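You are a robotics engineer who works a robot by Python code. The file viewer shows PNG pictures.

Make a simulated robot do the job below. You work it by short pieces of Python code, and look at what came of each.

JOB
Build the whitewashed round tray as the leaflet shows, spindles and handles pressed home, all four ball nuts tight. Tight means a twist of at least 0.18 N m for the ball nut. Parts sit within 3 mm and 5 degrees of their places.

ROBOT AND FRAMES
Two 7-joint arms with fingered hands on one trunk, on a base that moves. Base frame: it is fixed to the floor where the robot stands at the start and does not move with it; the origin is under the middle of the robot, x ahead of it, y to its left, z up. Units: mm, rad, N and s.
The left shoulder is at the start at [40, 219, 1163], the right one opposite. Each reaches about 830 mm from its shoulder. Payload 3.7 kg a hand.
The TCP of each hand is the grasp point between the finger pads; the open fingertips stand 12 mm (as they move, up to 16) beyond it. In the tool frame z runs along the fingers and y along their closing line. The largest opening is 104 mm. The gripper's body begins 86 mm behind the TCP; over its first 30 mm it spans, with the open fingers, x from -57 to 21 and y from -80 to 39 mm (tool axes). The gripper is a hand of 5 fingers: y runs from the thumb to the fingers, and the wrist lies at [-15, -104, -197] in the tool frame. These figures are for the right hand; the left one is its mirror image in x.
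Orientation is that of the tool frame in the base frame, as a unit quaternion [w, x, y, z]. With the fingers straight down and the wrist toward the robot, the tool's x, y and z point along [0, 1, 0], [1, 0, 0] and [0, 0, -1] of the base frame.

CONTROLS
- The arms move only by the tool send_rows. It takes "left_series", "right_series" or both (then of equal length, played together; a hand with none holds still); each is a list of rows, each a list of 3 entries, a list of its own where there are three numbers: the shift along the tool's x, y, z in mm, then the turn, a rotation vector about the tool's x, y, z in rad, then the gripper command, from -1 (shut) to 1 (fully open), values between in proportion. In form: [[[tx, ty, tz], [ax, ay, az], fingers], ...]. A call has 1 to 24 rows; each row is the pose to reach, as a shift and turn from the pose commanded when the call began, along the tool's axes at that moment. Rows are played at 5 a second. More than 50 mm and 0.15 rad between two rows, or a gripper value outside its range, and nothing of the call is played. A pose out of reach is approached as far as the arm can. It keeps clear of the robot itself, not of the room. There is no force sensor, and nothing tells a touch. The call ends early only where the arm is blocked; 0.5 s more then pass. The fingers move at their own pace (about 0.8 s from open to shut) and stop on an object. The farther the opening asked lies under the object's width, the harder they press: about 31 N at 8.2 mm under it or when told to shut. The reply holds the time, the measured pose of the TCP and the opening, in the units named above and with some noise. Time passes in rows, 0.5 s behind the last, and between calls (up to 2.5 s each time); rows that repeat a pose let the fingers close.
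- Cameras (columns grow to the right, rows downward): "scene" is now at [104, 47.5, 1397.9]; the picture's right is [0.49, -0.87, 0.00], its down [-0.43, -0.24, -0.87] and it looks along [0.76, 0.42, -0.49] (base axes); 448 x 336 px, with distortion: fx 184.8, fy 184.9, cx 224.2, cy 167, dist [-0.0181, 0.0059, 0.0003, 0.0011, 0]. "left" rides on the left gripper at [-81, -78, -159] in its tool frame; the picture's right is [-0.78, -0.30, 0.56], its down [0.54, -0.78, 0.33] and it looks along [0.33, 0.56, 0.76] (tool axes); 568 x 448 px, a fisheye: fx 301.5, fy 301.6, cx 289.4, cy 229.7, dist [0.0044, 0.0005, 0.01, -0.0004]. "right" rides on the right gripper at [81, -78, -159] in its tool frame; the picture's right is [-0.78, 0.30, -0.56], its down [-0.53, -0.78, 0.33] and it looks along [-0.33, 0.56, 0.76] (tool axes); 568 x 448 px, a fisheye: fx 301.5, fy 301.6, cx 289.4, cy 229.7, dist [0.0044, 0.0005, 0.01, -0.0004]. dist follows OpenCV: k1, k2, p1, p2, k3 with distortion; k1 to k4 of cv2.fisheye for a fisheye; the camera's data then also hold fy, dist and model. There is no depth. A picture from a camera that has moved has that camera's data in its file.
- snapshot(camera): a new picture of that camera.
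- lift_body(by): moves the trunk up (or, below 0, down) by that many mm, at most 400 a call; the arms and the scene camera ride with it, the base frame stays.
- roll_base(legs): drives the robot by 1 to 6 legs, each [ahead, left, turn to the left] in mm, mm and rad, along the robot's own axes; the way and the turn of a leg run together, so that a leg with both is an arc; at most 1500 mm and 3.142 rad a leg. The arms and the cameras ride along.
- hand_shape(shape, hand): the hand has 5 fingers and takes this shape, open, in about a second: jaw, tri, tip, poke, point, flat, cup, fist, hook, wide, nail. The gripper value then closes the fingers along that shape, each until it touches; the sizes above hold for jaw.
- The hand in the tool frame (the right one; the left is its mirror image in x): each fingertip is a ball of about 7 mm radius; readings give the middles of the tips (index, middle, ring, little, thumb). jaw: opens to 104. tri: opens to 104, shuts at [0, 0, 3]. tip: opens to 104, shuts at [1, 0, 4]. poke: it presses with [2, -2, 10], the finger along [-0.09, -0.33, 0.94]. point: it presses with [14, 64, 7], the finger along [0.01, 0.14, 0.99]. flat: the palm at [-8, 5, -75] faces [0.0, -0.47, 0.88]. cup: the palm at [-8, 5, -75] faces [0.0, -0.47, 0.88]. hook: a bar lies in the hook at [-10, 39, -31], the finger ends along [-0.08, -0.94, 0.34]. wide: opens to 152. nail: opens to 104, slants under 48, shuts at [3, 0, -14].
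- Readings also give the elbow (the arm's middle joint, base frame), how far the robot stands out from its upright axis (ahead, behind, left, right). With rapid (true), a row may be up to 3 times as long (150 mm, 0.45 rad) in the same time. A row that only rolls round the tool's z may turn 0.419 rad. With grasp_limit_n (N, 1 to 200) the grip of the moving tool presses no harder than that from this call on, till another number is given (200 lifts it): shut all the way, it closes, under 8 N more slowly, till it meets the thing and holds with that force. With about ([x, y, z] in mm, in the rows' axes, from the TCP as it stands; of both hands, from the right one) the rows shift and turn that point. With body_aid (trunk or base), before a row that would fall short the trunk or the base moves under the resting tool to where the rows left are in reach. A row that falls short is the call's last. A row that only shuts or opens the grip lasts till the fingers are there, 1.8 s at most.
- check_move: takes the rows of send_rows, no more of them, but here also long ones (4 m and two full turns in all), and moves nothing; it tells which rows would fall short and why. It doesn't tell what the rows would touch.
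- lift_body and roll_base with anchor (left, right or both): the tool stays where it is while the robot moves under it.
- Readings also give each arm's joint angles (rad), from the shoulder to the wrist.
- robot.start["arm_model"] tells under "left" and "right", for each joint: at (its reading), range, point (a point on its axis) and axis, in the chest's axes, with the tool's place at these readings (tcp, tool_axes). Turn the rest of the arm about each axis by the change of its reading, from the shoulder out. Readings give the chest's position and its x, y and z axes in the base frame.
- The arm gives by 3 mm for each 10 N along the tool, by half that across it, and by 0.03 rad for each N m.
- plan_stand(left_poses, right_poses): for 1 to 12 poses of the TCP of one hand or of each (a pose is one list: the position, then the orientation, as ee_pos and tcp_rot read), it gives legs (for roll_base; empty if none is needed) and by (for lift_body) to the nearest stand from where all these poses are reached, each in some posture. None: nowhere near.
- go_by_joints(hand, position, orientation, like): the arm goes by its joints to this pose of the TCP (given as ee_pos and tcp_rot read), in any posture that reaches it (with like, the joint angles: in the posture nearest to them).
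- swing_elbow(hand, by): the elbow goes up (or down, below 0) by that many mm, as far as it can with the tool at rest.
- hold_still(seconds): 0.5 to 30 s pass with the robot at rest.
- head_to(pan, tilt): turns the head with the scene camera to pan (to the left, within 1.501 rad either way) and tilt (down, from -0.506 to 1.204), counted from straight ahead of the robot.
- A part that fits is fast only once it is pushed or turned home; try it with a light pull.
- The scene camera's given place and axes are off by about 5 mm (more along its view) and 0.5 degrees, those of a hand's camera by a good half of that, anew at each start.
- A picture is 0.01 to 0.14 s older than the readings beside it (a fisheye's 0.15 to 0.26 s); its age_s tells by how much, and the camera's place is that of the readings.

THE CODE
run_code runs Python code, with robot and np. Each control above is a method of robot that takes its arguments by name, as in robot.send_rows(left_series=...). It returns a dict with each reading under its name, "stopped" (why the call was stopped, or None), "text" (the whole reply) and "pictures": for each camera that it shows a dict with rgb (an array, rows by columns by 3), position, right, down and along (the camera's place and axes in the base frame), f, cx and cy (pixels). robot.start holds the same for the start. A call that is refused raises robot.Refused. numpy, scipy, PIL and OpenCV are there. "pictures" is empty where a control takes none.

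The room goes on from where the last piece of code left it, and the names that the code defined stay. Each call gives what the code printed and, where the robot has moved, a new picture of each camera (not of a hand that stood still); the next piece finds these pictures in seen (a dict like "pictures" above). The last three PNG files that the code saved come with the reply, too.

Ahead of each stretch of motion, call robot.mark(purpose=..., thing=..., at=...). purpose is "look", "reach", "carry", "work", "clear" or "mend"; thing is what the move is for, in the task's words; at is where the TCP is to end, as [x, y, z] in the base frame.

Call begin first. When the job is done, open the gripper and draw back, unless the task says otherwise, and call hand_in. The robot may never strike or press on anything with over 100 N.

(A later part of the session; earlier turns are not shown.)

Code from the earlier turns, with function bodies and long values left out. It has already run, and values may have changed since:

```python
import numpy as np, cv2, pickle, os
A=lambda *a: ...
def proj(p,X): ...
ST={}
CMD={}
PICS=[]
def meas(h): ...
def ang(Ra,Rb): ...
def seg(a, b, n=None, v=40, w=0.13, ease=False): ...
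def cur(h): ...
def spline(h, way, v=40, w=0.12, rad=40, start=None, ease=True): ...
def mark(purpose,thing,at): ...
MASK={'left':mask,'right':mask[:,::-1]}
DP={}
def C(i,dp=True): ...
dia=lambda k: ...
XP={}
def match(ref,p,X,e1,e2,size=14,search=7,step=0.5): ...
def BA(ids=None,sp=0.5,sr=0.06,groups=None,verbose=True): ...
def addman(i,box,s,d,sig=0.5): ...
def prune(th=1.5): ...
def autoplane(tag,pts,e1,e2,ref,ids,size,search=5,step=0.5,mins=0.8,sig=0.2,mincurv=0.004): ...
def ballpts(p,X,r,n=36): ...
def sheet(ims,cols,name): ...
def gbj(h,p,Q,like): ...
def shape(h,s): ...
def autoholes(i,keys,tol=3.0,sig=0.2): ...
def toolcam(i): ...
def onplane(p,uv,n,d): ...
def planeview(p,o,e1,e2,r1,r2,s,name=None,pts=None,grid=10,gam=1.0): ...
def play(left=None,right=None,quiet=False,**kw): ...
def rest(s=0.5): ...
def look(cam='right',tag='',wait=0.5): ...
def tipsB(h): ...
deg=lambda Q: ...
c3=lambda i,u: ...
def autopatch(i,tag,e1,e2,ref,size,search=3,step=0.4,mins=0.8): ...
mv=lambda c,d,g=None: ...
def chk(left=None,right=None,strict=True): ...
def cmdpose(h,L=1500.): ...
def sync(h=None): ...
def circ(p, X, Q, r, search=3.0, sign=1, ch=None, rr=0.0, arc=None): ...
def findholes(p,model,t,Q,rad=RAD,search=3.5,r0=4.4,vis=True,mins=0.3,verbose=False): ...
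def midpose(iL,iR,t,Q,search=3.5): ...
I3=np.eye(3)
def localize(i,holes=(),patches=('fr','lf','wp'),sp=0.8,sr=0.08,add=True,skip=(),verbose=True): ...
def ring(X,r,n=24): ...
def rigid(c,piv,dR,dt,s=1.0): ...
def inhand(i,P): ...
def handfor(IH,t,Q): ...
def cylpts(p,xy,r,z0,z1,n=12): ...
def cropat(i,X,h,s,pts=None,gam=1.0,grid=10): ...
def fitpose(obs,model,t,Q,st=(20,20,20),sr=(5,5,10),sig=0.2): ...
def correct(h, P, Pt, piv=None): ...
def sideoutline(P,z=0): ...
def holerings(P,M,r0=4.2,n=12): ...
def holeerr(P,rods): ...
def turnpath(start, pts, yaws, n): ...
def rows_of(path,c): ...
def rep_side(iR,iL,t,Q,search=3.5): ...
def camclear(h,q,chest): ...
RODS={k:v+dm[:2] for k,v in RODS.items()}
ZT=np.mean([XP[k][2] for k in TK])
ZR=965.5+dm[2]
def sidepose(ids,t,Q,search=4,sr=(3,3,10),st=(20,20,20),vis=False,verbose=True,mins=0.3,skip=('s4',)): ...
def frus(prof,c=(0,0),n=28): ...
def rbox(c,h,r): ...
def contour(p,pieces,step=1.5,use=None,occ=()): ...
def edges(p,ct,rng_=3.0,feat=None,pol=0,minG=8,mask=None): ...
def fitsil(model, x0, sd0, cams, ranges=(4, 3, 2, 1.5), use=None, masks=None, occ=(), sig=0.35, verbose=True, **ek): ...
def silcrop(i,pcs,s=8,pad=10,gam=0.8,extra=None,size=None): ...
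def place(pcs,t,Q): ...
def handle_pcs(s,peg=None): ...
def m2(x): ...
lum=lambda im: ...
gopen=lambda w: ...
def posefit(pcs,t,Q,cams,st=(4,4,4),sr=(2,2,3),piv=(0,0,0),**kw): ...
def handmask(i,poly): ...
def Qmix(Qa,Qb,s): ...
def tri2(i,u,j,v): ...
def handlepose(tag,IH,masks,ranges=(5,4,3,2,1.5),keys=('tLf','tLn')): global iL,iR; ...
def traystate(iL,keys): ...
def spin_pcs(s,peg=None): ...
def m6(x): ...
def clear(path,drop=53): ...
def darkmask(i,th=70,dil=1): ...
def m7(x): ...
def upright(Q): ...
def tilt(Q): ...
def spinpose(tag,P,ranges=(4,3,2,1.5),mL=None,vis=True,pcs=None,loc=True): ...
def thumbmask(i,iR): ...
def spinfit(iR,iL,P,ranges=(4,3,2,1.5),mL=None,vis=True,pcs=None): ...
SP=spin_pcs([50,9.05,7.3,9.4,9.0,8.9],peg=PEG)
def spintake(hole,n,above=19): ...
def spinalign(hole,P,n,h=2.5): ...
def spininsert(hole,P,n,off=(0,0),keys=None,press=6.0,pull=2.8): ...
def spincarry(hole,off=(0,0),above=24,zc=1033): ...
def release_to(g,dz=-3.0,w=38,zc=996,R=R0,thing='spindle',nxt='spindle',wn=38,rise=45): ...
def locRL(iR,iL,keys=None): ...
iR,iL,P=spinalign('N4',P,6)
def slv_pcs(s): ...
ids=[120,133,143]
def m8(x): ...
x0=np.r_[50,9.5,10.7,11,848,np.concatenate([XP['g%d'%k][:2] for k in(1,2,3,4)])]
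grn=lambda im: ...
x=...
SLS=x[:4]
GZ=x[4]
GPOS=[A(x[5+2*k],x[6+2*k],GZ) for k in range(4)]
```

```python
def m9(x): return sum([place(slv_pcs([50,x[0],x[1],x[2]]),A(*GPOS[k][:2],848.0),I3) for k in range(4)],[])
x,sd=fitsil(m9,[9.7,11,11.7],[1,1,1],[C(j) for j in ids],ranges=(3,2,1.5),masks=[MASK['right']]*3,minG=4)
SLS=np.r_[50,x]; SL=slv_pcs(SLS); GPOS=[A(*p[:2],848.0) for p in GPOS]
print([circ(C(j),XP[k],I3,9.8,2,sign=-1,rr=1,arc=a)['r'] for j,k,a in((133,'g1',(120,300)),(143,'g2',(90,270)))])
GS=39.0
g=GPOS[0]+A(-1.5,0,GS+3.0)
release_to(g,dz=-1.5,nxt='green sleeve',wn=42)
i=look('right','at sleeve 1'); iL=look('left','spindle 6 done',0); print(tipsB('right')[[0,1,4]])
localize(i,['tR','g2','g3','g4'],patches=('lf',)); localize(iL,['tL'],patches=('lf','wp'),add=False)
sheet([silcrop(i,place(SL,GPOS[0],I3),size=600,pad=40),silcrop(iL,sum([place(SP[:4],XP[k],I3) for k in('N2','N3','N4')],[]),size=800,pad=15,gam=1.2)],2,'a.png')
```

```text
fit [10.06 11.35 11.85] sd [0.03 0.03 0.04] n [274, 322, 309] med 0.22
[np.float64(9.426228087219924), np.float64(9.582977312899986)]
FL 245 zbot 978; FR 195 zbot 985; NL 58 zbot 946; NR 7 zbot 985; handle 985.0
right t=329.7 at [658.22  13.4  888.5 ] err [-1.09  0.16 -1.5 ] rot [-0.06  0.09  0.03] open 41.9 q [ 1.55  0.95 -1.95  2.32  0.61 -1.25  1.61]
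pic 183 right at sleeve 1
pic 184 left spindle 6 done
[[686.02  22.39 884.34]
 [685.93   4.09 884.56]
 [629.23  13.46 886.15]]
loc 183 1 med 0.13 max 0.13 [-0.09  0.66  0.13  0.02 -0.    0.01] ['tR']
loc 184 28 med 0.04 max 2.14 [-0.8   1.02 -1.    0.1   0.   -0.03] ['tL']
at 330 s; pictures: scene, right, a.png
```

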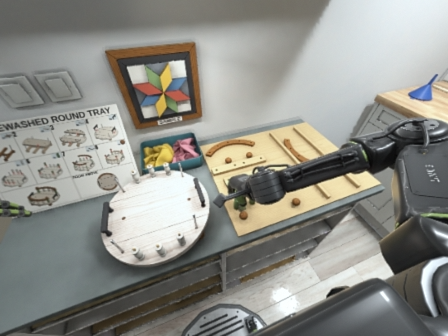

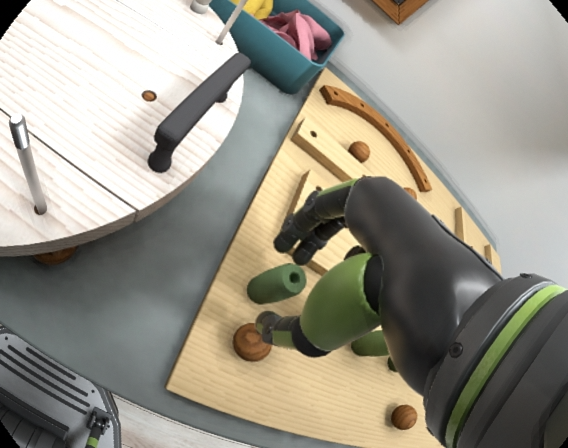

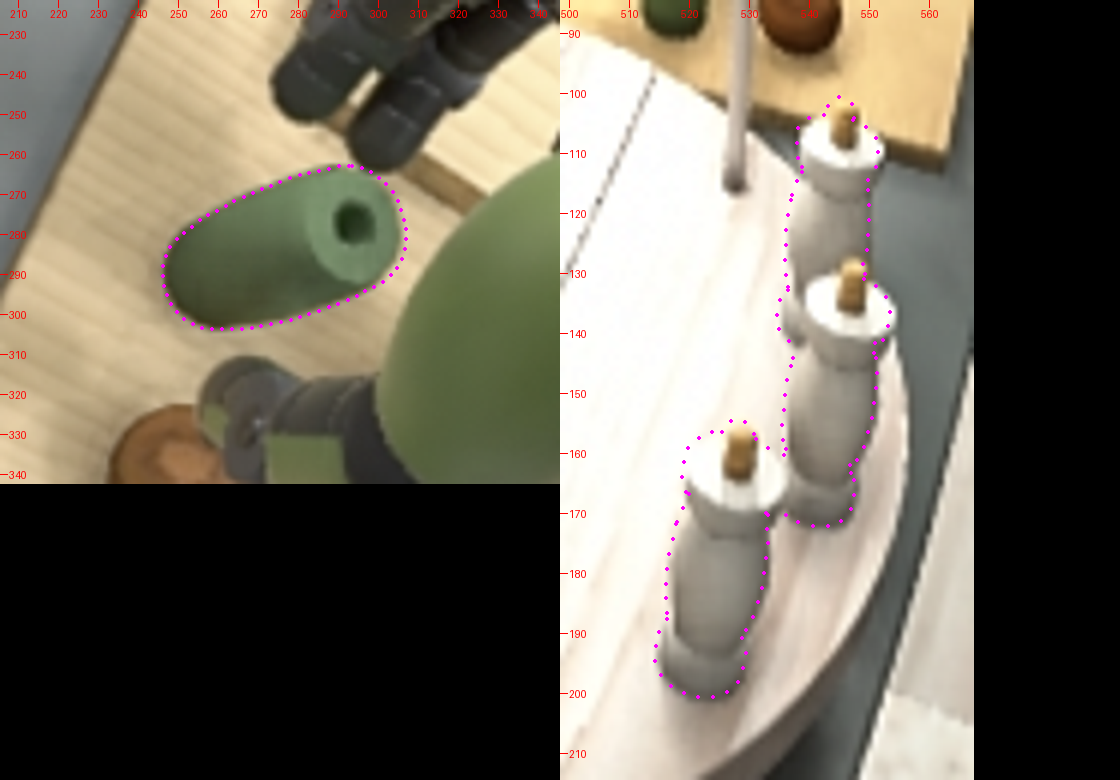

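```python
def slvcarry(rod,off=(0,0),above=9):
    c=cur('right'); t=A(RODS[rod][0]+off[0],RODS[rod][1]+off[1],ZR+above+GS+2); zc=t[2]+14
    up=seg(c,mv(c,(0,0,20)),2)
    d=(t-c[0])*A(1,1,0); d/=np.linalg.norm(d)
    path=up+spline('right',[(c[0]+A(0,0,70),None),(A(*(c[0]+d*75)[:2],zc),None),(A(*(t-d*25)[:2],zc),None),(t,None)],start=up[-1],v=42,rad=22)
    return path,t
def rodpcs(xy): return [frus([(2.6,ZT),(2.6,952)],xy,n=14),frus([(3,952),(3,ZR-1),(2,ZR)],xy,n=14)]
def slvtake(rod,n,d=(0,0,0)):
    c=cur('right'); c=mv(c,d); mark('reach','green sleeve',c[0]); play(right=[(c[0],c[1],gopen(34)),(c[0],c[1],-1.0)],grasp_limit_n=8,quiet=True); rest(); print(ST['right_opening'],ST['right_fingertips'],meas('right')[0])
    path,t=slvcarry(rod,(-1.0,0)); clear(path,42); chk(right=path); mark('carry','green sleeve',t); play(right=path)
    iR=look('right','sleeve %d over %s'%(n,rod)); iL=look('left','',0); print(ST['right_opening'],ST['right_fingertips'])
    return iR,iL
iR,iL=slvtake('FL',1,(1.8,0,0))
locRL(iR,iL)
t0=meas('right')[0]+A(0,1,-GS-2)
sheet([silcrop(j,place(SL,t0,I3)+rodpcs(RODS['FL']),size=750,pad=15,gam=1.0) for j in (iR,iL)],2,'a.png')
```

```text
17.3 [[8.0, 10.7, 3.9], [-8.4, 13.9, 3.6], [-25.5, -7.2, -59.3], [-35.6, -7.9, -64.6], [0.6, -19.5, 2.9]] [658.93  13.56 889.1 ]
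FL 1 zbot 974; FR 85 zbot 988; NL 189 zbot 988; NR 105 zbot 988; handle 988.0
right t=336.0 at [ 821.56  361.06 1015.4 ] err [-0.71 -1.44 -0.81] rot [-0.13  0.19  0.03] open 15.6 q [ 1.67 -0.28 -1.63  0.92  1.09 -1.34  1.26]
pic 185 right sleeve 1 over FL
pic 186 left 
14.5 [[9.1, 9.4, 3.7], [-9.5, 13.2, 3.9], [-25.0, -3.2, -64.9], [-37.5, -6.3, -69.7], [-0.6, -19.2, 4.2]]
loc 185 19 med 0.10 max 0.43 [-0.75  1.02 -0.01  0.01  0.01  0.04] ['tL']
loc 186 24 med 0.03 max 2.21 [-0.8   0.75 -0.64  0.14  0.01 -0.07] ['tL']
at 337 s; pictures: scene, right, a.png
```

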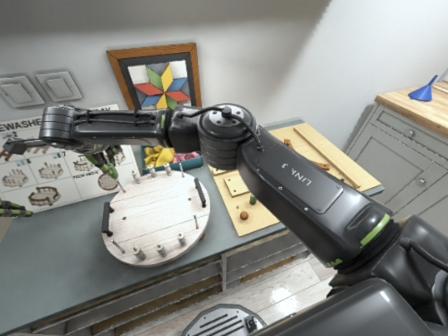

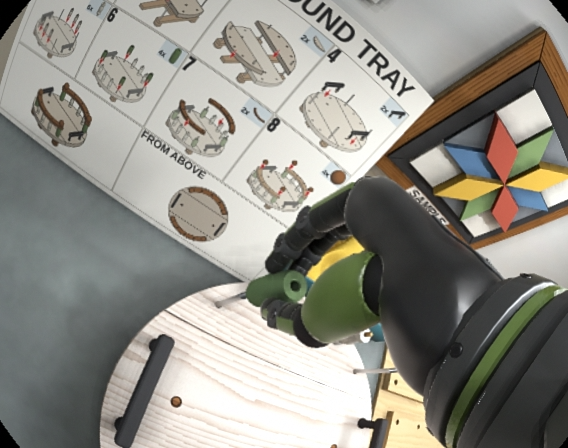

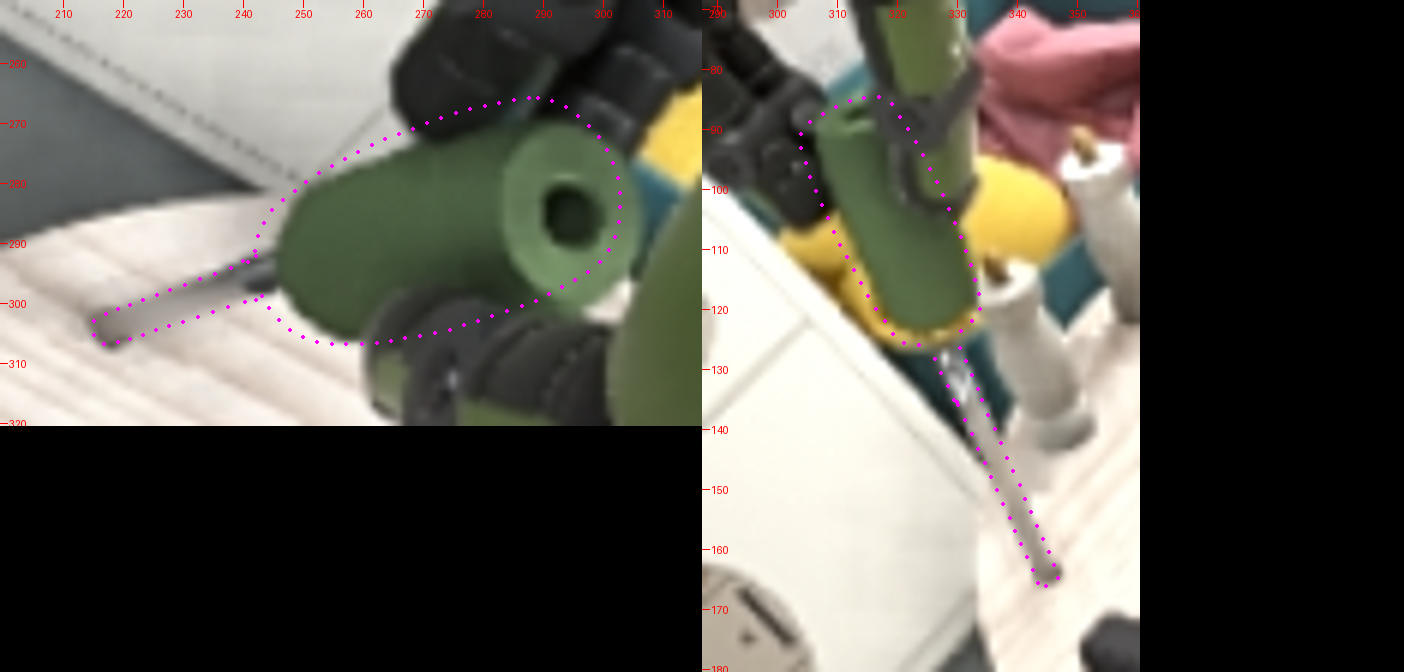

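```python
SLS=A(50,9.6,11.2,11.8); SL=slv_pcs(SLS)
def tipmask(i,iR,idx=(4,)):
    t,Q=PICS[iR]['tcp']; m=np.zeros((448,568),np.uint8); p=C(i)
    for k in idx:
        th=t+Q@PICS[iR]['tips'][k]
        for s in np.linspace(0,30,10):
            X=th+Q@A(0,(-0.4 if k==4 else 0.5)*s,-s); u=proj(p,X); r=(9.0 if k==4 else 7.5)*p['f']/np.linalg.norm(X-p['position']); cv2.circle(m,(int(round(u[0])),int(round(u[1]))),int(round(r+1)),1,-1)
    return m
def slvfit(iR,iL,P,rod,ranges=(6,4,3,2,1.5),rodfit=True):
    mk=[tipmask(iR,iR,(4,0)),tipmask(iL,iR,(4,0))]
    P=posefit(SL,P[0],P[1],[C(iR),C(iL)],st=(4,4,4),sr=(4,4,.01),piv=(0,0,40),masks=mk,ranges=ranges,minG=4)
    top=P[0]+P[1][:,2]*50; c=circ(C(iR),top,P[1],3.4,2.5,rr=1); print('top hole d',None if c is None else (c['d'],round(c['r'],2)))
    xy=RODS[rod]
    if rodfit:
        xy,sd=fitsil(lambda x:rodpcs(x),RODS[rod],[1,1],[C(iR),C(iL)],ranges=(2,1.5),occ=place(SL,*P),minG=4)
    print('base',P[0],'tilt',tilt(P[1]),'rod',xy,'err',P[0]-A(*xy,ZR))
    sheet([silcrop(j,place(SL,*P)+rodpcs(xy),size=750,pad=10,gam=0.9,extra=proj(C(j),ring(top,3.4,12))) for j in (iR,iL)],2,'a.png')
    return P,xy
P,xy=slvfit(iR,iL,(t0+A(-2,-2,2),I3),'FL')
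```

```text
fit [ 1.33 -1.1  -1.1   2.33 -3.02  0.  ] sd [0.23 0.23 0.34 0.3  0.28 0.01] n [66, 43] med 0.19
top hole d (array([-0.32, -0.24]), np.float64(3.46))
fit [823.46 362.77] sd [0.25 0.23] n [48, 62] med 0.23
base [823.03 360.68 975.19] tilt [ 2.33 -3.02] rod [823.46 362.77] err [-0.42 -2.08  8.98]
at 337 s; pictures: a.png
```

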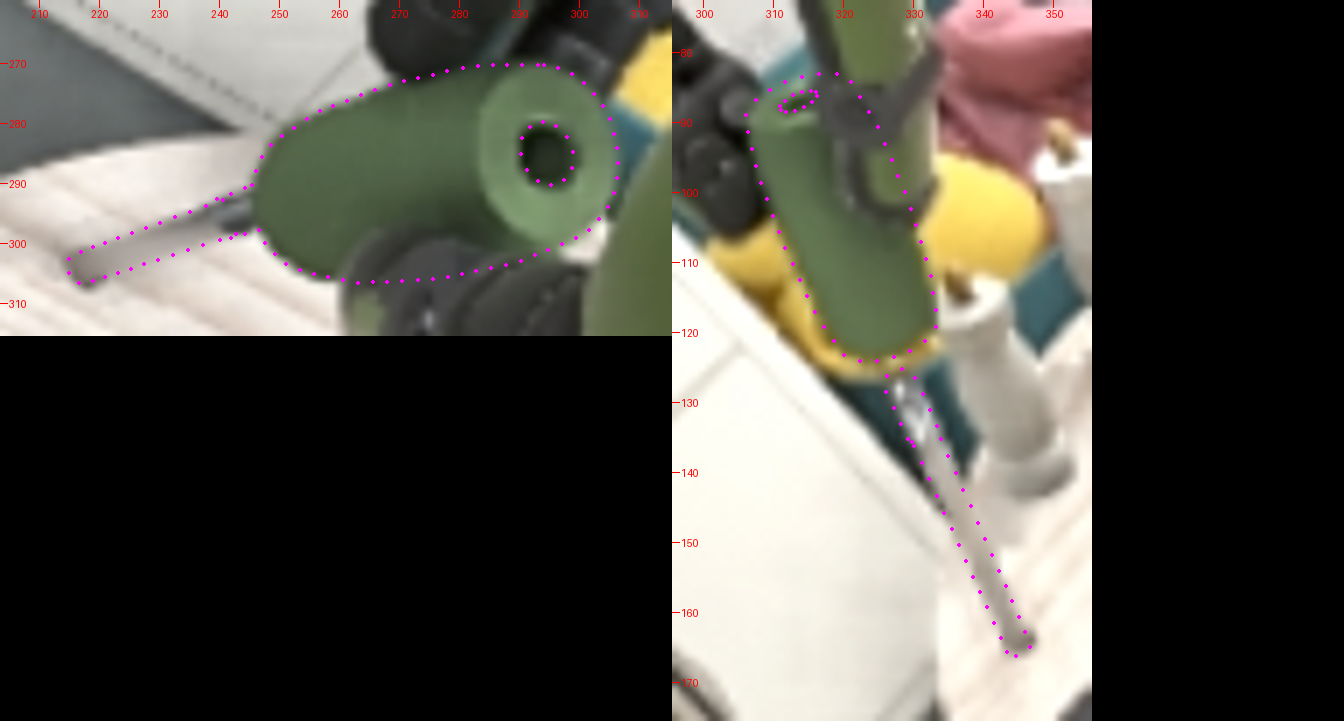

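```python
def slvalign(P,xy,rod,n,h=2.5):
    Pt=(A(*xy,ZR+h),upright(P[1])); tg=correct('right',P,Pt); path=seg(cur('right'),tg,2 if ang(tg[1],CMD['right'][1])<0.1 else 3)
    chk(right=path); mark('carry','green sleeve',tg[0]); play(right=path)
    iR=look('right','sleeve %d at %s'%(n,rod)); iL=look('left','',0); print(ST['right_opening'],ST['right_fingertips']); locRL(iR,iL)
    return (iR,iL)+slvfit(iR,iL,Pt,rod,ranges=(4,3,2,1.5))
iR,iL,P,xy=slvalign(P,xy,'FL',1)
```

```text
right t=337.8 at [ 826.93  365.85 1008.3 ] err [ 2.07 -0.4  -1.3 ] rot [ 0.22 -0.15  0.12] open 14.5 q [ 1.66 -0.36 -1.62  0.75  1.12 -1.35  1.16]
pic 187 right sleeve 1 at FL
pic 188 left 
14.5 [[9.2, 10.5, 4.3], [-9.5, 13.2, 3.9], [-25.0, -3.2, -64.9], [-37.5, -6.3, -69.7], [-0.7, -18.0, 3.4]]
loc 187 17 med 0.09 max 0.41 [-0.21  1.16  0.51 -0.01 -0.02  0.06] ['tL']
loc 188 25 med 0.06 max 2.08 [-0.84  0.97 -1.09  0.08  0.   -0.03] ['tL']
fit [ 1.12  1.52  0.07 -1.12  0.83 -0.  ] sd [0.24 0.26 0.4  0.3  0.28 0.01] n [69, 42] med 0.24
top hole d (array([-0.3, -0.2]), np.float64(3.3))
fit [823.37 362.75] sd [0.22 0.23] n [38, 56] med 0.23
base [824.   363.51 968.79] tilt [-1.12  0.83] rod [823.37 362.75] err [0.63 0.76 2.58]
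at 338 s; pictures: scene, right, a.png
```

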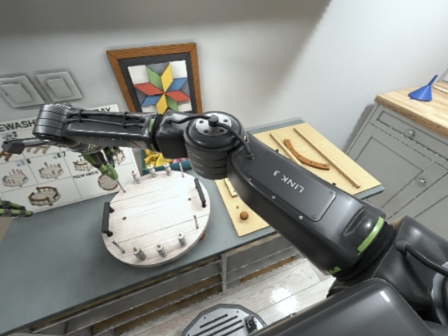

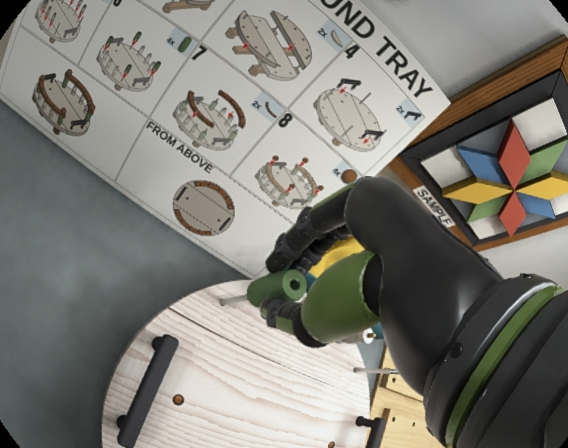

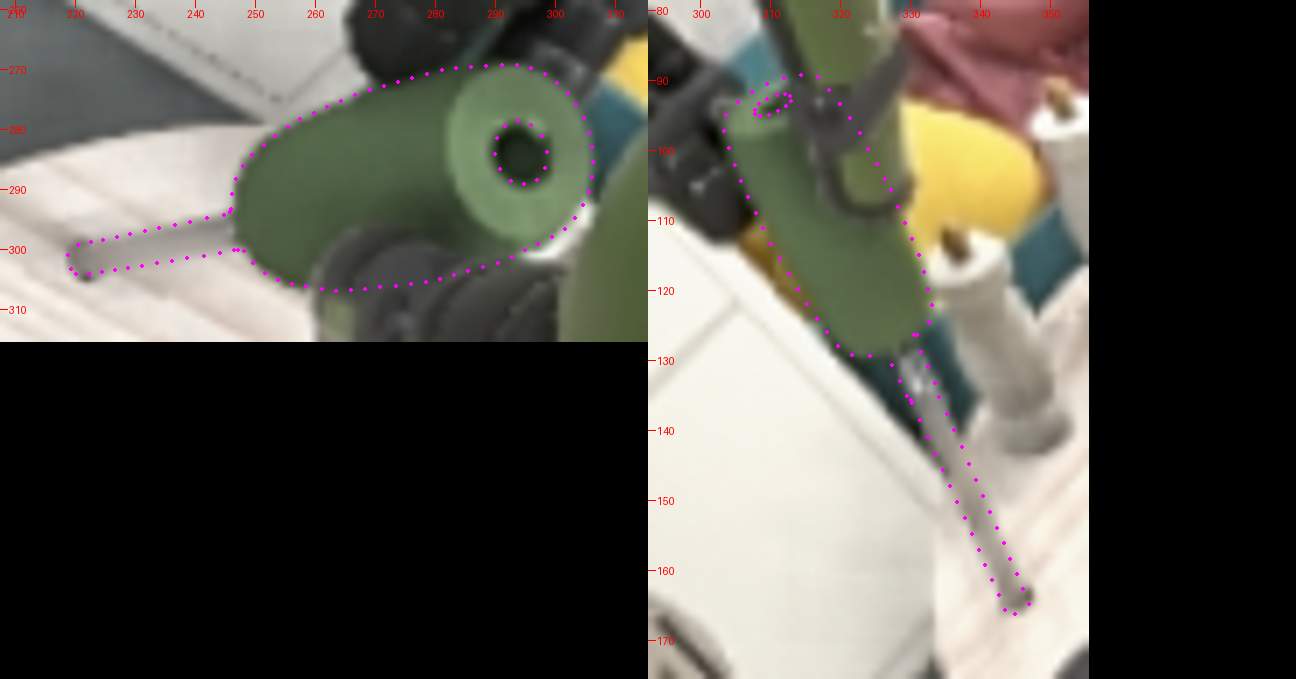

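```python
def slvinsert(P,xy,rod,n,off=(0,0)):
    Pt=(A(xy[0]+off[0],xy[1]+off[1],ZR+0.8),upright(P[1])); tg=correct('right',P,Pt); z0=0
    home=mv(tg,(0,0,ZT-ZR-0.8-0.8)); p1=[tg,mv(tg,(0,0,-3.5)),mv(tg,(0,0,-8))]; p2=seg(p1[-1],home,6,ease=True)
    chk(right=p1+p2); mark('carry','green sleeve',home[0])
    play(right=p1); e=meas('right')[0][2]-CMD['right'][0][2]
    iR=look('right','sleeve %d on'%n); iL=look('left','',0); locRL(iR,iL); P1,_=slvfit(iR,iL,(Pt[0]+A(0,0,-7),Pt[1]),rod,ranges=(4,3,2,1.5),rodfit=False)
    if e>2.2 or P1[0][2]>ZR-4.5 or np.abs(P1[0][:2]-xy).max()>1.5: print('resists',e); return iR,iL,P1,None
    play(right=p2)
    iR=look('right','sleeve %d down'%n); iL=look('left','',0); locRL(iR,iL); P1,_=slvfit(iR,iL,(A(*xy,ZT+.5),Pt[1]),rod,ranges=(4,3,2,1.5),rodfit=False)
    return iR,iL,P1,True
iR,iL,P,ok=slvinsert(P,xy,'FL',1)
```

```text
right t=339.2 at [ 822.92  364.61 1000.  ] err [-0.72 -0.09  0.12] rot [-0.22 -0.11  0.02] open 14.5 q [ 1.64 -0.33 -1.63  0.83  1.1  -1.33  1.21]
pic 189 right sleeve 1 on
pic 190 left 
loc 189 17 med 0.08 max 0.53 [ 0.25  0.1  -0.01 -0.01 -0.02  0.02] ['tL']
loc 190 24 med 0.03 max 2.11 [-0.76  1.06 -0.89  0.11  0.02 -0.05] ['tL']
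fit [-1.16 -0.38 -0.29  0.51 -0.89 -0.  ] sd [0.27 0.29 0.43 0.33 0.29 0.01] n [65, 40] med 0.23
top hole d (array([-0.43, -0.54]), np.float64(3.42))
base [822.83 362.73 959.73] tilt [ 0.51 -0.89] rod [823.27 362.5 ] err [-0.44  0.22 -6.48]
right t=341.3 at [823.28 364.15 934.6 ] err [-0.36 -0.55  0.25] rot [-0.22 -0.11  0.18] open 15.8 q [ 1.49 -0.34 -1.64  0.8   0.97 -1.27  1.24]
pic 191 right sleeve 1 down
pic 192 left 
loc 191 11 med 0.12 max 0.79 [ 0.15  0.58 -1.22  0.11 -0.01 -0.04] ['tL']
loc 192 24 med 0.05 max 2.14 [-0.91  1.27 -0.89  0.08  0.02 -0.06] ['tL']
fit [-0.45 -0.36  0.39 -0.34 -0.55  0.  ] sd [0.32 0.37 0.54 0.38 0.29 0.01] n [61, 35] med 0.16
top hole d (array([0.24, 0.1 ]), np.float64(3.77))
base [823.3  362.15 895.18] tilt [-0.34 -0.55] rod [823.27 362.5 ] err [  0.03  -0.35 -71.03]
at 342 s; pictures: scene, right, a.png
```

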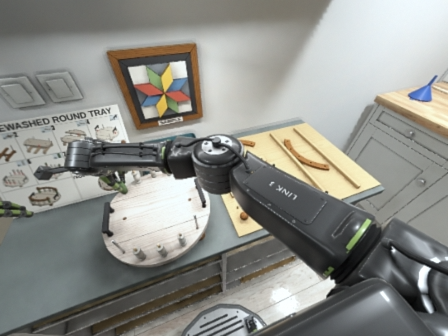

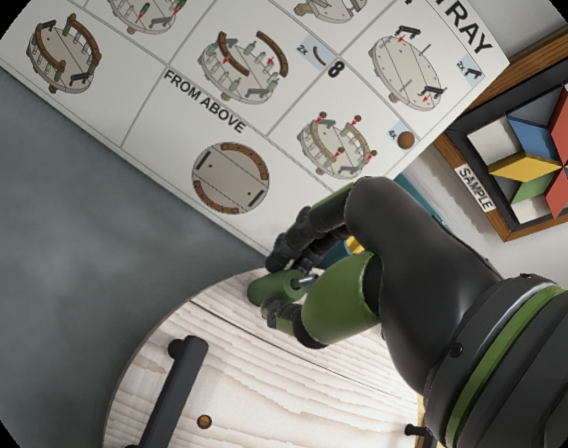

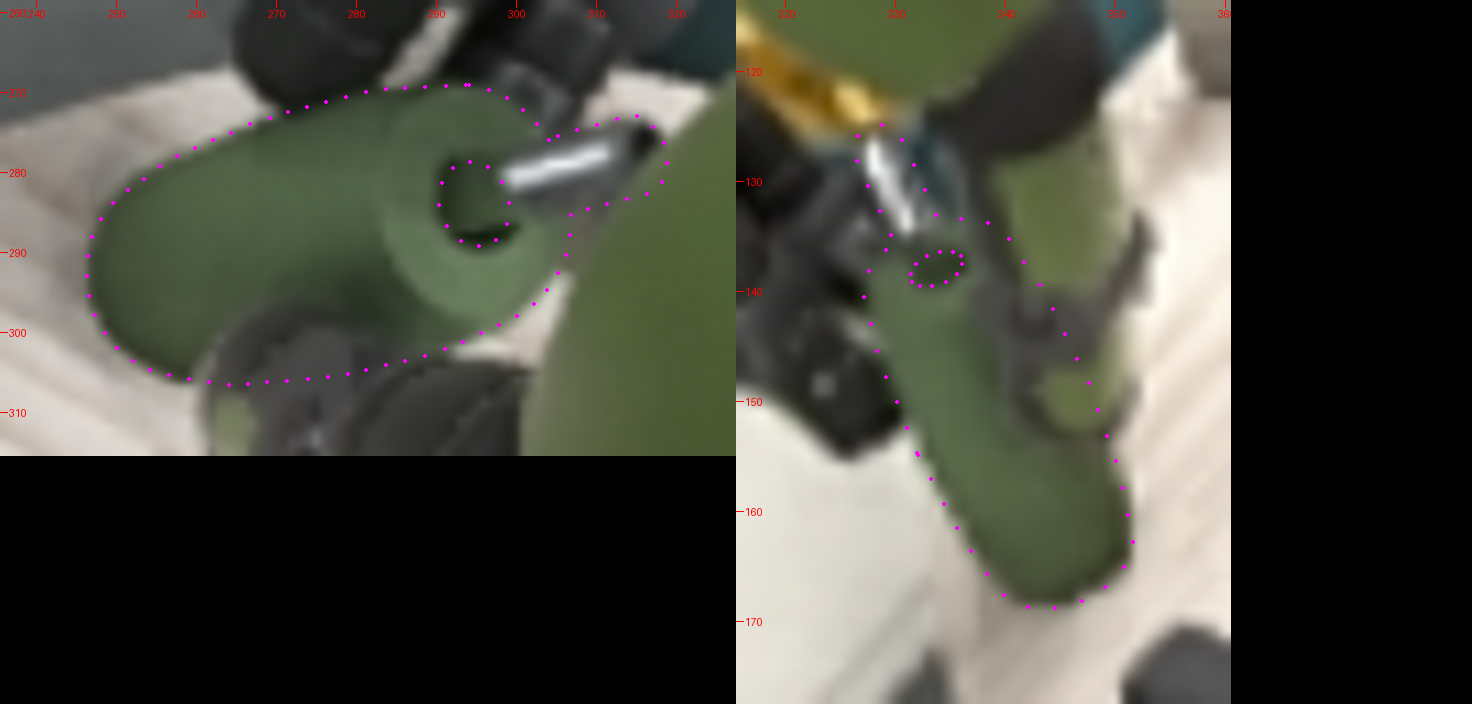

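```python
g=GPOS[1]+A(-1.0,0,GS+3.0)
release_to(g,dz=0,w=42,thing='green sleeve',nxt='green sleeve',wn=42,rise=52,zc=998)
i=look('right','at sleeve 2'); print(tipsB('right')[[0,1,4]])
localize(i,['tR','a1','a2','a3','a4','a5'],patches=())
silcrop(i,place(SL,GPOS[1],I3),size=600,pad=40).save('a.png')
```

```text
FL 1 zbot 954; FR 75 zbot 987; NL 194 zbot 987; NR 119 zbot 987; handle 987.0
right t=347.9 at [661.03 -45.41 889.3 ] err [ 1.27 -0.81 -0.7 ] rot [0.06 0.32 0.03] open 41.8 q [ 1.35  1.18 -1.74  2.3   0.62 -1.15  1.36]
pic 193 right at sleeve 2
[[689.2  -36.37 885.27]
 [688.91 -53.57 886.38]
 [632.31 -45.4  887.53]]
loc 193 4 med 0.18 max 0.19 [-0.66  0.71  0.6  -0.   -0.05  0.04] ['tR', 'a1', 'a2', 'a4']
at 348 s; pictures: scene, right, a.png
```

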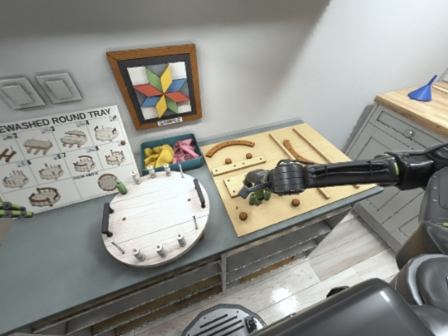

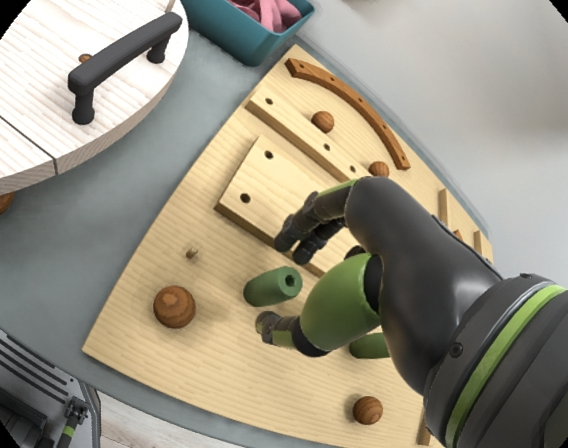

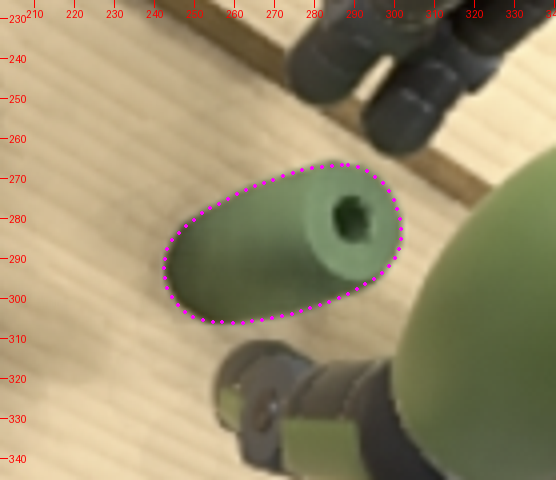

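```python
iR,iL=slvtake('FR',2,(0,0,0))
locRL(iR,iL)
t0=meas('right')[0]+A(0,0,-GS-1.5)
P,xy=slvfit(iR,iL,(t0,I3),'FR')
```

```text
14.7 [[8.9, 12.6, 4.4], [-9.7, 13.4, 3.8], [-25.6, -7.0, -60.6], [-35.7, -8.2, -67.5], [1.0, -17.9, 2.8]] [661.13 -45.44 889.4 ]
FL 202 zbot 974; FR 1 zbot 974; NL 290 zbot 974; NR 163 zbot 988; handle 983.0
right t=353.9 at [ 821.73  160.59 1017.1 ] err [-0.55 -0.32  0.89] rot [-0.16  0.03  0.1 ] open 13.9 q [ 1.64  0.36 -1.58  1.58  1.02 -1.37  1.27]
pic 194 right sleeve 2 over FR
pic 195 left 
13.9 [[8.9, 12.6, 4.4], [-9.7, 13.4, 3.8], [-25.0, -4.6, -65.7], [-37.2, -5.6, -70.0], [-0.2, -17.6, 2.1]]
loc 194 6 med 0.09 max 0.13 [-0.08  0.25  0.01  0.01 -0.   -0.02] ['tR']
loc 195 28 med 0.04 max 2.19 [-0.69  0.91 -0.28 -0.   -0.01  0.  ] ['tL']
fit [ 0.35  0.86 -1.04 -1.03  0.7   0.  ] sd [0.26 0.26 0.4  0.3  0.32 0.01] n [66, 39] med 0.16
top hole d (array([-0.44,  0.02]), np.float64(3.13))
fit [823.06 161.58] sd [0.27 0.29] n [41, 57] med 0.17
base [821.64 161.13 975.27] tilt [-1.03  0.7 ] rod [823.06 161.58] err [-1.42 -0.45  9.06]
at 354 s; pictures: scene, right, a.png
```

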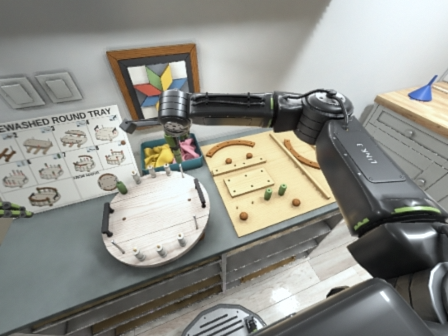

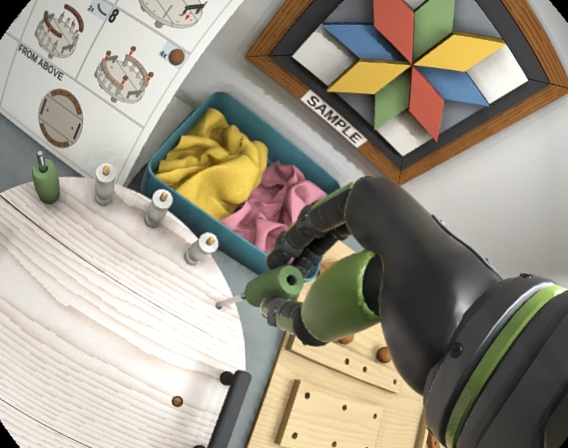

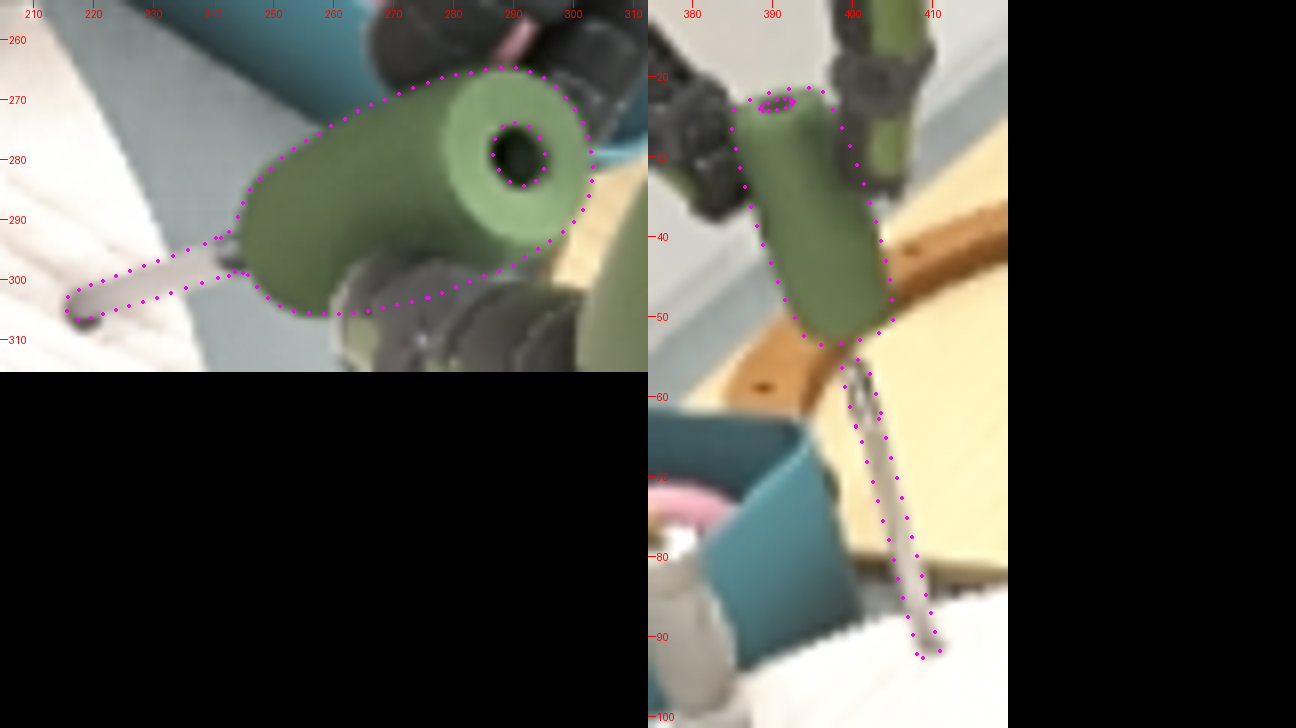

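```python
def slvinsert(P,xy,rod,n,off=(0,0)):
    Pt=(A(xy[0]+off[0],xy[1]+off[1],ZR+1.0),upright(P[1])); tg=correct('right',P,Pt)
    home=mv(tg,(0,0,ZT-ZR-1.0-1.0)); p1=([mv(tg,(0,0,3))] if P[0][2]-ZR>5 else [])+[tg,mv(tg,(0,0,-3.5)),mv(tg,(0,0,-8))]; p2=seg(p1[-1],home,6,ease=True)
    chk(right=p1+p2); mark('carry','green sleeve',home[0])
    play(right=p1); e=meas('right')[0][2]-CMD['right'][0][2]
    iR=look('right','sleeve %d on'%n); iL=look('left','',0); locRL(iR,iL); P1,_=slvfit(iR,iL,(Pt[0]+A(0,0,-7),Pt[1]),rod,ranges=(4,3,2,1.5),rodfit=False)
    if e>2.5 or P1[0][2]>ZR-4.5 or np.abs(P1[0][:2]-xy).max()>1.5: print('resists',e); return iR,iL,P1,None
    play(right=p2)
    iR=look('right','sleeve %d down'%n); iL=look('left','',0); locRL(iR,iL); P1,_=slvfit(iR,iL,(A(*xy,ZT+.5),Pt[1]),rod,ranges=(4,3,2,1.5),rodfit=False)
    return iR,iL,P1,True
iR,iL,P,ok=slvinsert(P,A(823.1,161.4),'FR',2)
```

```text
right t=355.5 at [824.13 161.27 999.4 ] err [ 0.9   0.84 -0.74] rot [0.12 0.24 0.1 ] open 13.9 q [ 1.61  0.38 -1.59  1.59  0.98 -1.33  1.29]
pic 196 right sleeve 2 on
pic 197 left 
loc 196 6 med 0.10 max 0.11 [ 0.14  0.78  1.13  0.04 -0.03  0.07] ['tR']
loc 197 28 med 0.05 max 2.18 [-0.86  0.74 -0.27  0.02 -0.02 -0.01] ['tL']
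fit [ 1.11  0.62 -1.64 -0.43  0.65  0.  ] sd [0.27 0.25 0.41 0.3  0.32 0.01] n [67, 40] med 0.19
top hole d (array([-0.56,  0.11]), np.float64(3.1))
base [823.76 161.72 958.57] tilt [-0.43  0.65] rod [823.27 160.9 ] err [ 0.48  0.81 -7.64]
right t=357.6 at [824.57 160.46 934.9 ] err [1.33 0.02 0.69] rot [-0.04 -0.15  0.19] open 13.9 q [ 1.5   0.37 -1.66  1.57  0.86 -1.24  1.36]
pic 198 right sleeve 2 down
pic 199 left 
loc 198 2 med 0.13 max 0.19 [-0.19  1.23  0.05  0.04 -0.   -0.02] ['tR']
loc 199 28 med 0.04 max 2.13 [-0.78  0.81 -0.32  0.02 -0.02 -0.01] ['tL']
fit [ 0.47  0.55  0.33 -0.43 -0.58  0.  ] sd [0.37 0.34 0.57 0.34 0.34 0.01] n [66, 34] med 0.20
top hole d (array([-0.29, -0.27]), np.float64(3.78))
base [823.97 161.65 895.12] tilt [-0.43 -0.58] rod [823.27 160.9 ] err [  0.7    0.75 -71.09]
at 358 s; pictures: scene, right, a.png
```

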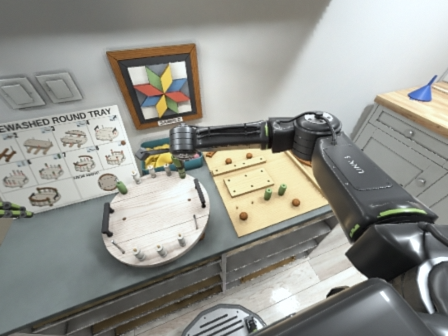

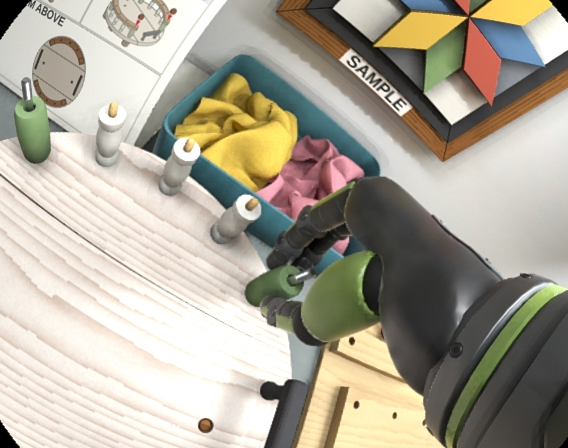

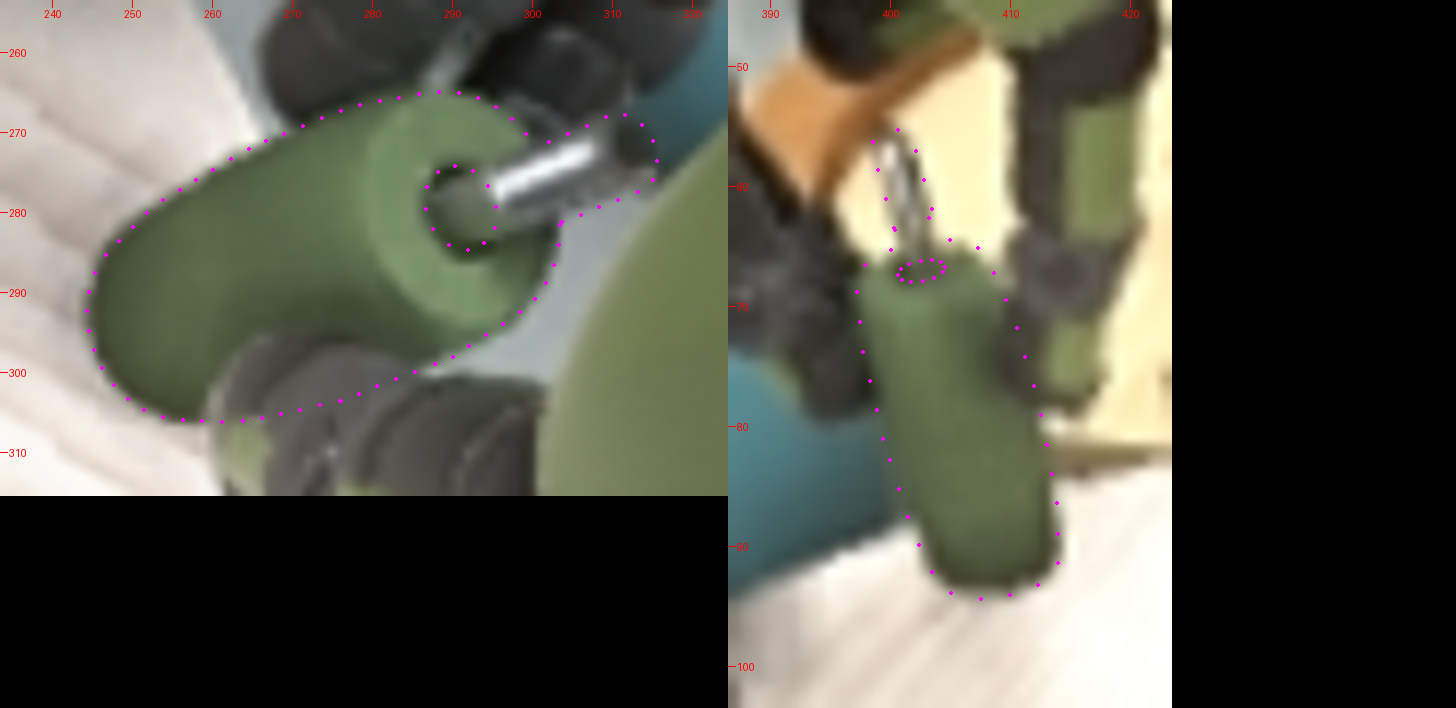

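```python
g=GPOS[2]+A(-0.6,0,GS+3.0)
release_to(g,dz=0,w=42,thing='green sleeve',nxt='green sleeve',wn=42,rise=52,zc=998)
i=look('right','at sleeve 3'); tp=tipsB('right')[[0,1,4]]; print(tp)
localize(i,['tR','a1','a2','a3','a4','a5'],patches=())
silcrop(i,place(SL,GPOS[2],I3),size=600,pad=40).save('b.png')
e=(tp[0]+tp[1])/4+tp[2]/2+DP[i][:3]-GPOS[2]; print(e)
assert np.abs(e[:2]).max()<2.5
iR,iL=slvtake('NR',3,(0,0,0))
locRL(iR,iL)
t0=meas('right')[0]+A(0,0,-GS-1.5)
P,xy=slvfit(iR,iL,(t0,I3),'NR')
```

```text
FL 202 zbot 942; FR 0 zbot 942; NL 291 zbot 942; NR 178 zbot 987; handle 981.0
right t=362.9 at [ 660.18 -103.99  889.5 ] err [ 0.02 -1.5  -0.5 ] rot [0.   0.   0.03] open 41.1 q [ 1.39  1.36 -1.78  2.26  0.67 -0.98  1.21]
pic 200 right at sleeve 3
[[ 687.88  -94.9   885.4 ]
 [ 687.99 -113.2   886.1 ]
 [ 631.79 -103.83  886.3 ]]
loc 200 4 med 0.14 max 0.22 [-0.01 -0.08  0.34  0.01 -0.02 -0.01] ['a1', 'a3', 'a4', 'a5']
[-0.91 -1.52 38.36]
15.2 [[7.5, 15.0, 4.0], [-8.3, 14.1, 3.8], [-24.6, -7.3, -61.7], [-35.6, -8.3, -66.3], [1.2, -17.0, 3.5]] [ 660.57 -102.43  888.8 ]
FL 291 zbot 974; FR 207 zbot 986; NL 202 zbot 974; NR 1 zbot 974; handle 982.0
right t=368.7 at [ 613.98  161.28 1014.4 ] err [ 0.9   0.38 -1.81] rot [-0.09 -0.06 -0.06] open 16.4 q [ 1.71  0.41 -1.59  2.33  1.08 -1.72  1.88]
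pic 201 right sleeve 3 over NR
pic 202 left 
16.4 [[9.4, 13.8, 4.1], [-9.1, 13.6, 3.7], [-24.7, -4.0, -65.7], [-37.6, -5.1, -70.1], [-0.4, -17.7, 2.4]]
loc 201 4 med 0.11 max 0.19 [-0.33 -0.31 -0.33 -0.03  0.04 -0.04] ['tL', 'tR']
loc 202 28 med 0.06 max 2.19 [-0.87  0.49 -0.21  0.04 -0.04 -0.03] ['tL']
fit [-0.04  0.31  1.07  0.   -0.43  0.  ] sd [0.15 0.18 0.22 0.28 0.27 0.01] n [73, 57] med 0.17
top hole d (array([0.08, 0.17]), np.float64(3.31))
fit [613.93 162.58] sd [0.14 0.2 ] n [48, 68] med 0.17
base [615.48 163.15 975.47] tilt [ 0.   -0.43] rod [613.93 162.58] err [1.55 0.57 9.26]
at 369 s; pictures: scene, right, b.png, a.png
```

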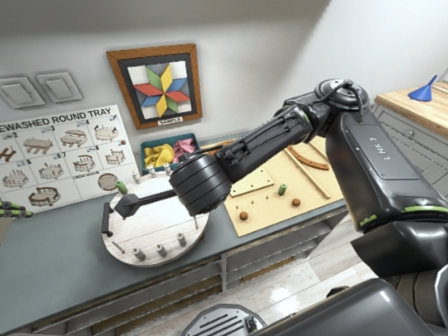

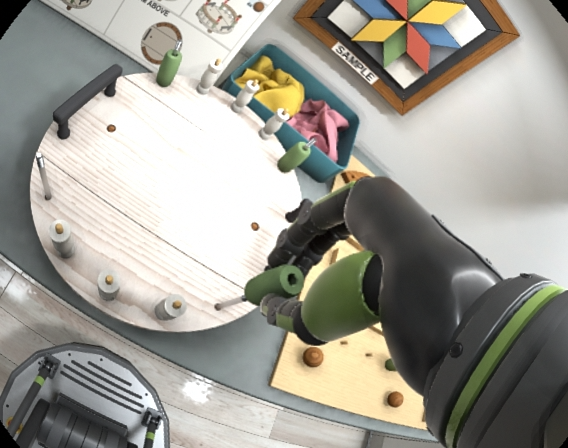

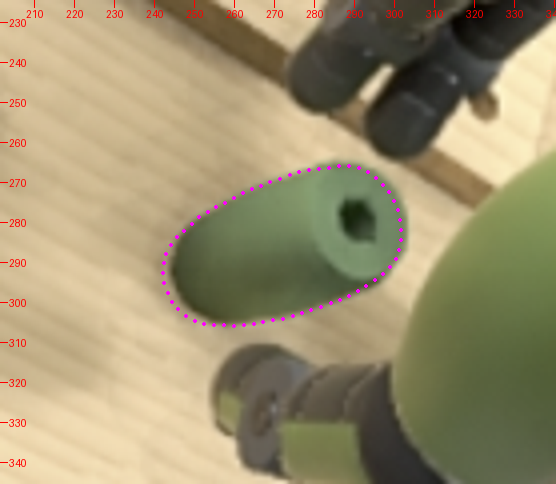

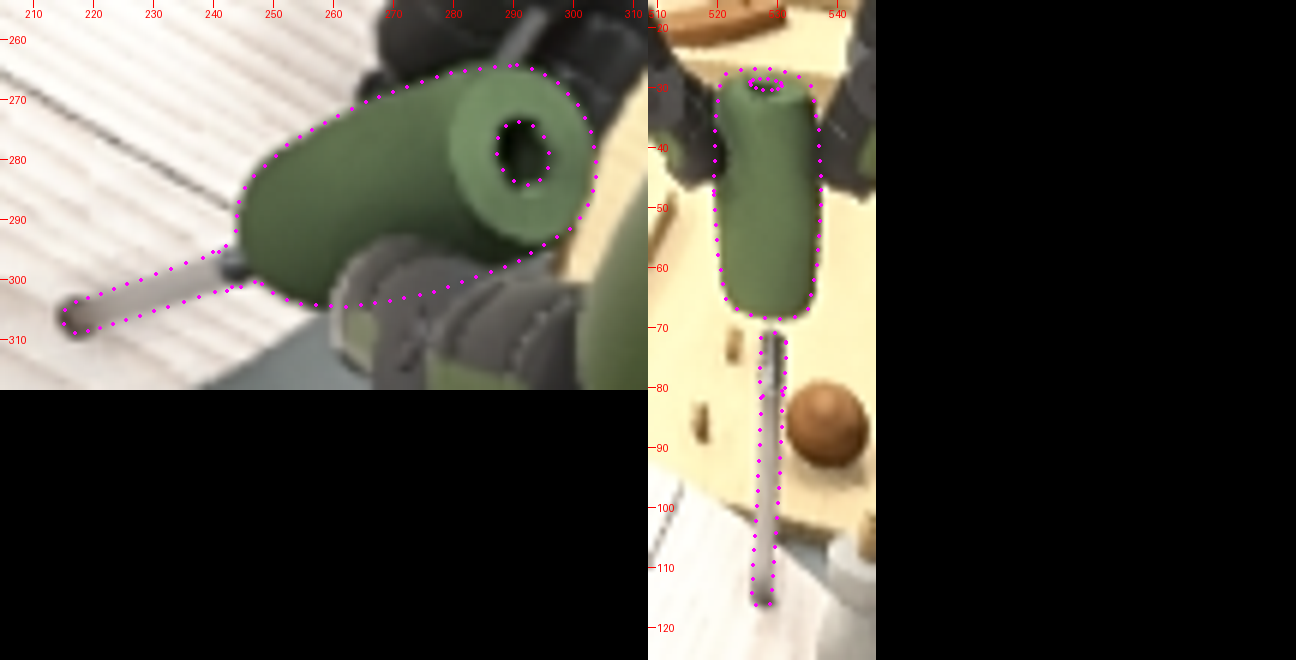

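```python
iR,iL,P,ok=slvinsert(P,xy+A(0,-0.1),'NR',3)
```

```text
right t=370.5 at [612.72 160.8  999.5 ] err [ 0.89  0.56 -0.47] rot [ 0.03  0.14 -0.06] open 16.4 q [ 1.68  0.41 -1.62  2.33  1.03 -1.71  1.89]
pic 203 right sleeve 3 on
pic 204 left 
loc 203 2 med 0.06 max 0.08 [ 0.1   0.38  0.04  0.01 -0.01  0.02] ['tL', 'tR']
loc 204 28 med 0.05 max 2.12 [-0.75  0.83 -0.34  0.02 -0.02 -0.01] ['tL']
fit [-0.25 -1.26 -1.7   0.16 -0.43  0.  ] sd [0.17 0.21 0.28 0.32 0.27 0.01] n [69, 52] med 0.19
top hole d (array([0.06, 0.22]), np.float64(3.27))
base [613.97 161.34 958.51] tilt [ 0.16 -0.43] rod [614.07 160.9 ] err [-0.1   0.44 -7.7 ]
right t=372.6 at [612.56 160.11 935.4 ] err [ 0.73 -0.12  1.36] rot [ 0.16 -0.05  0.03] open 15.3 q [ 1.55  0.4  -1.77  2.32  0.81 -1.66  1.94]
pic 205 right sleeve 3 down
pic 206 left 
loc 205 2 med 0.09 max 0.10 [ 0.2   0.33  0.57  0.01 -0.02  0.02] ['tL', 'tR']
loc 206 28 med 0.05 max 2.10 [-0.8   0.85 -0.35  0.02 -0.02 -0.01] ['tL']
fit [-0.52 -0.54  0.48 -0.53 -0.55  0.  ] sd [0.2  0.22 0.32 0.31 0.29 0.01] n [69, 45] med 0.18
top hole d (array([ 0.47, -0.25]), np.float64(3.9))
base [613.79 161.58 895.26] tilt [-0.53 -0.55] rod [614.07 160.9 ] err [ -0.28   0.67 -70.94]
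at 373 s; pictures: scene, right, a.png
```

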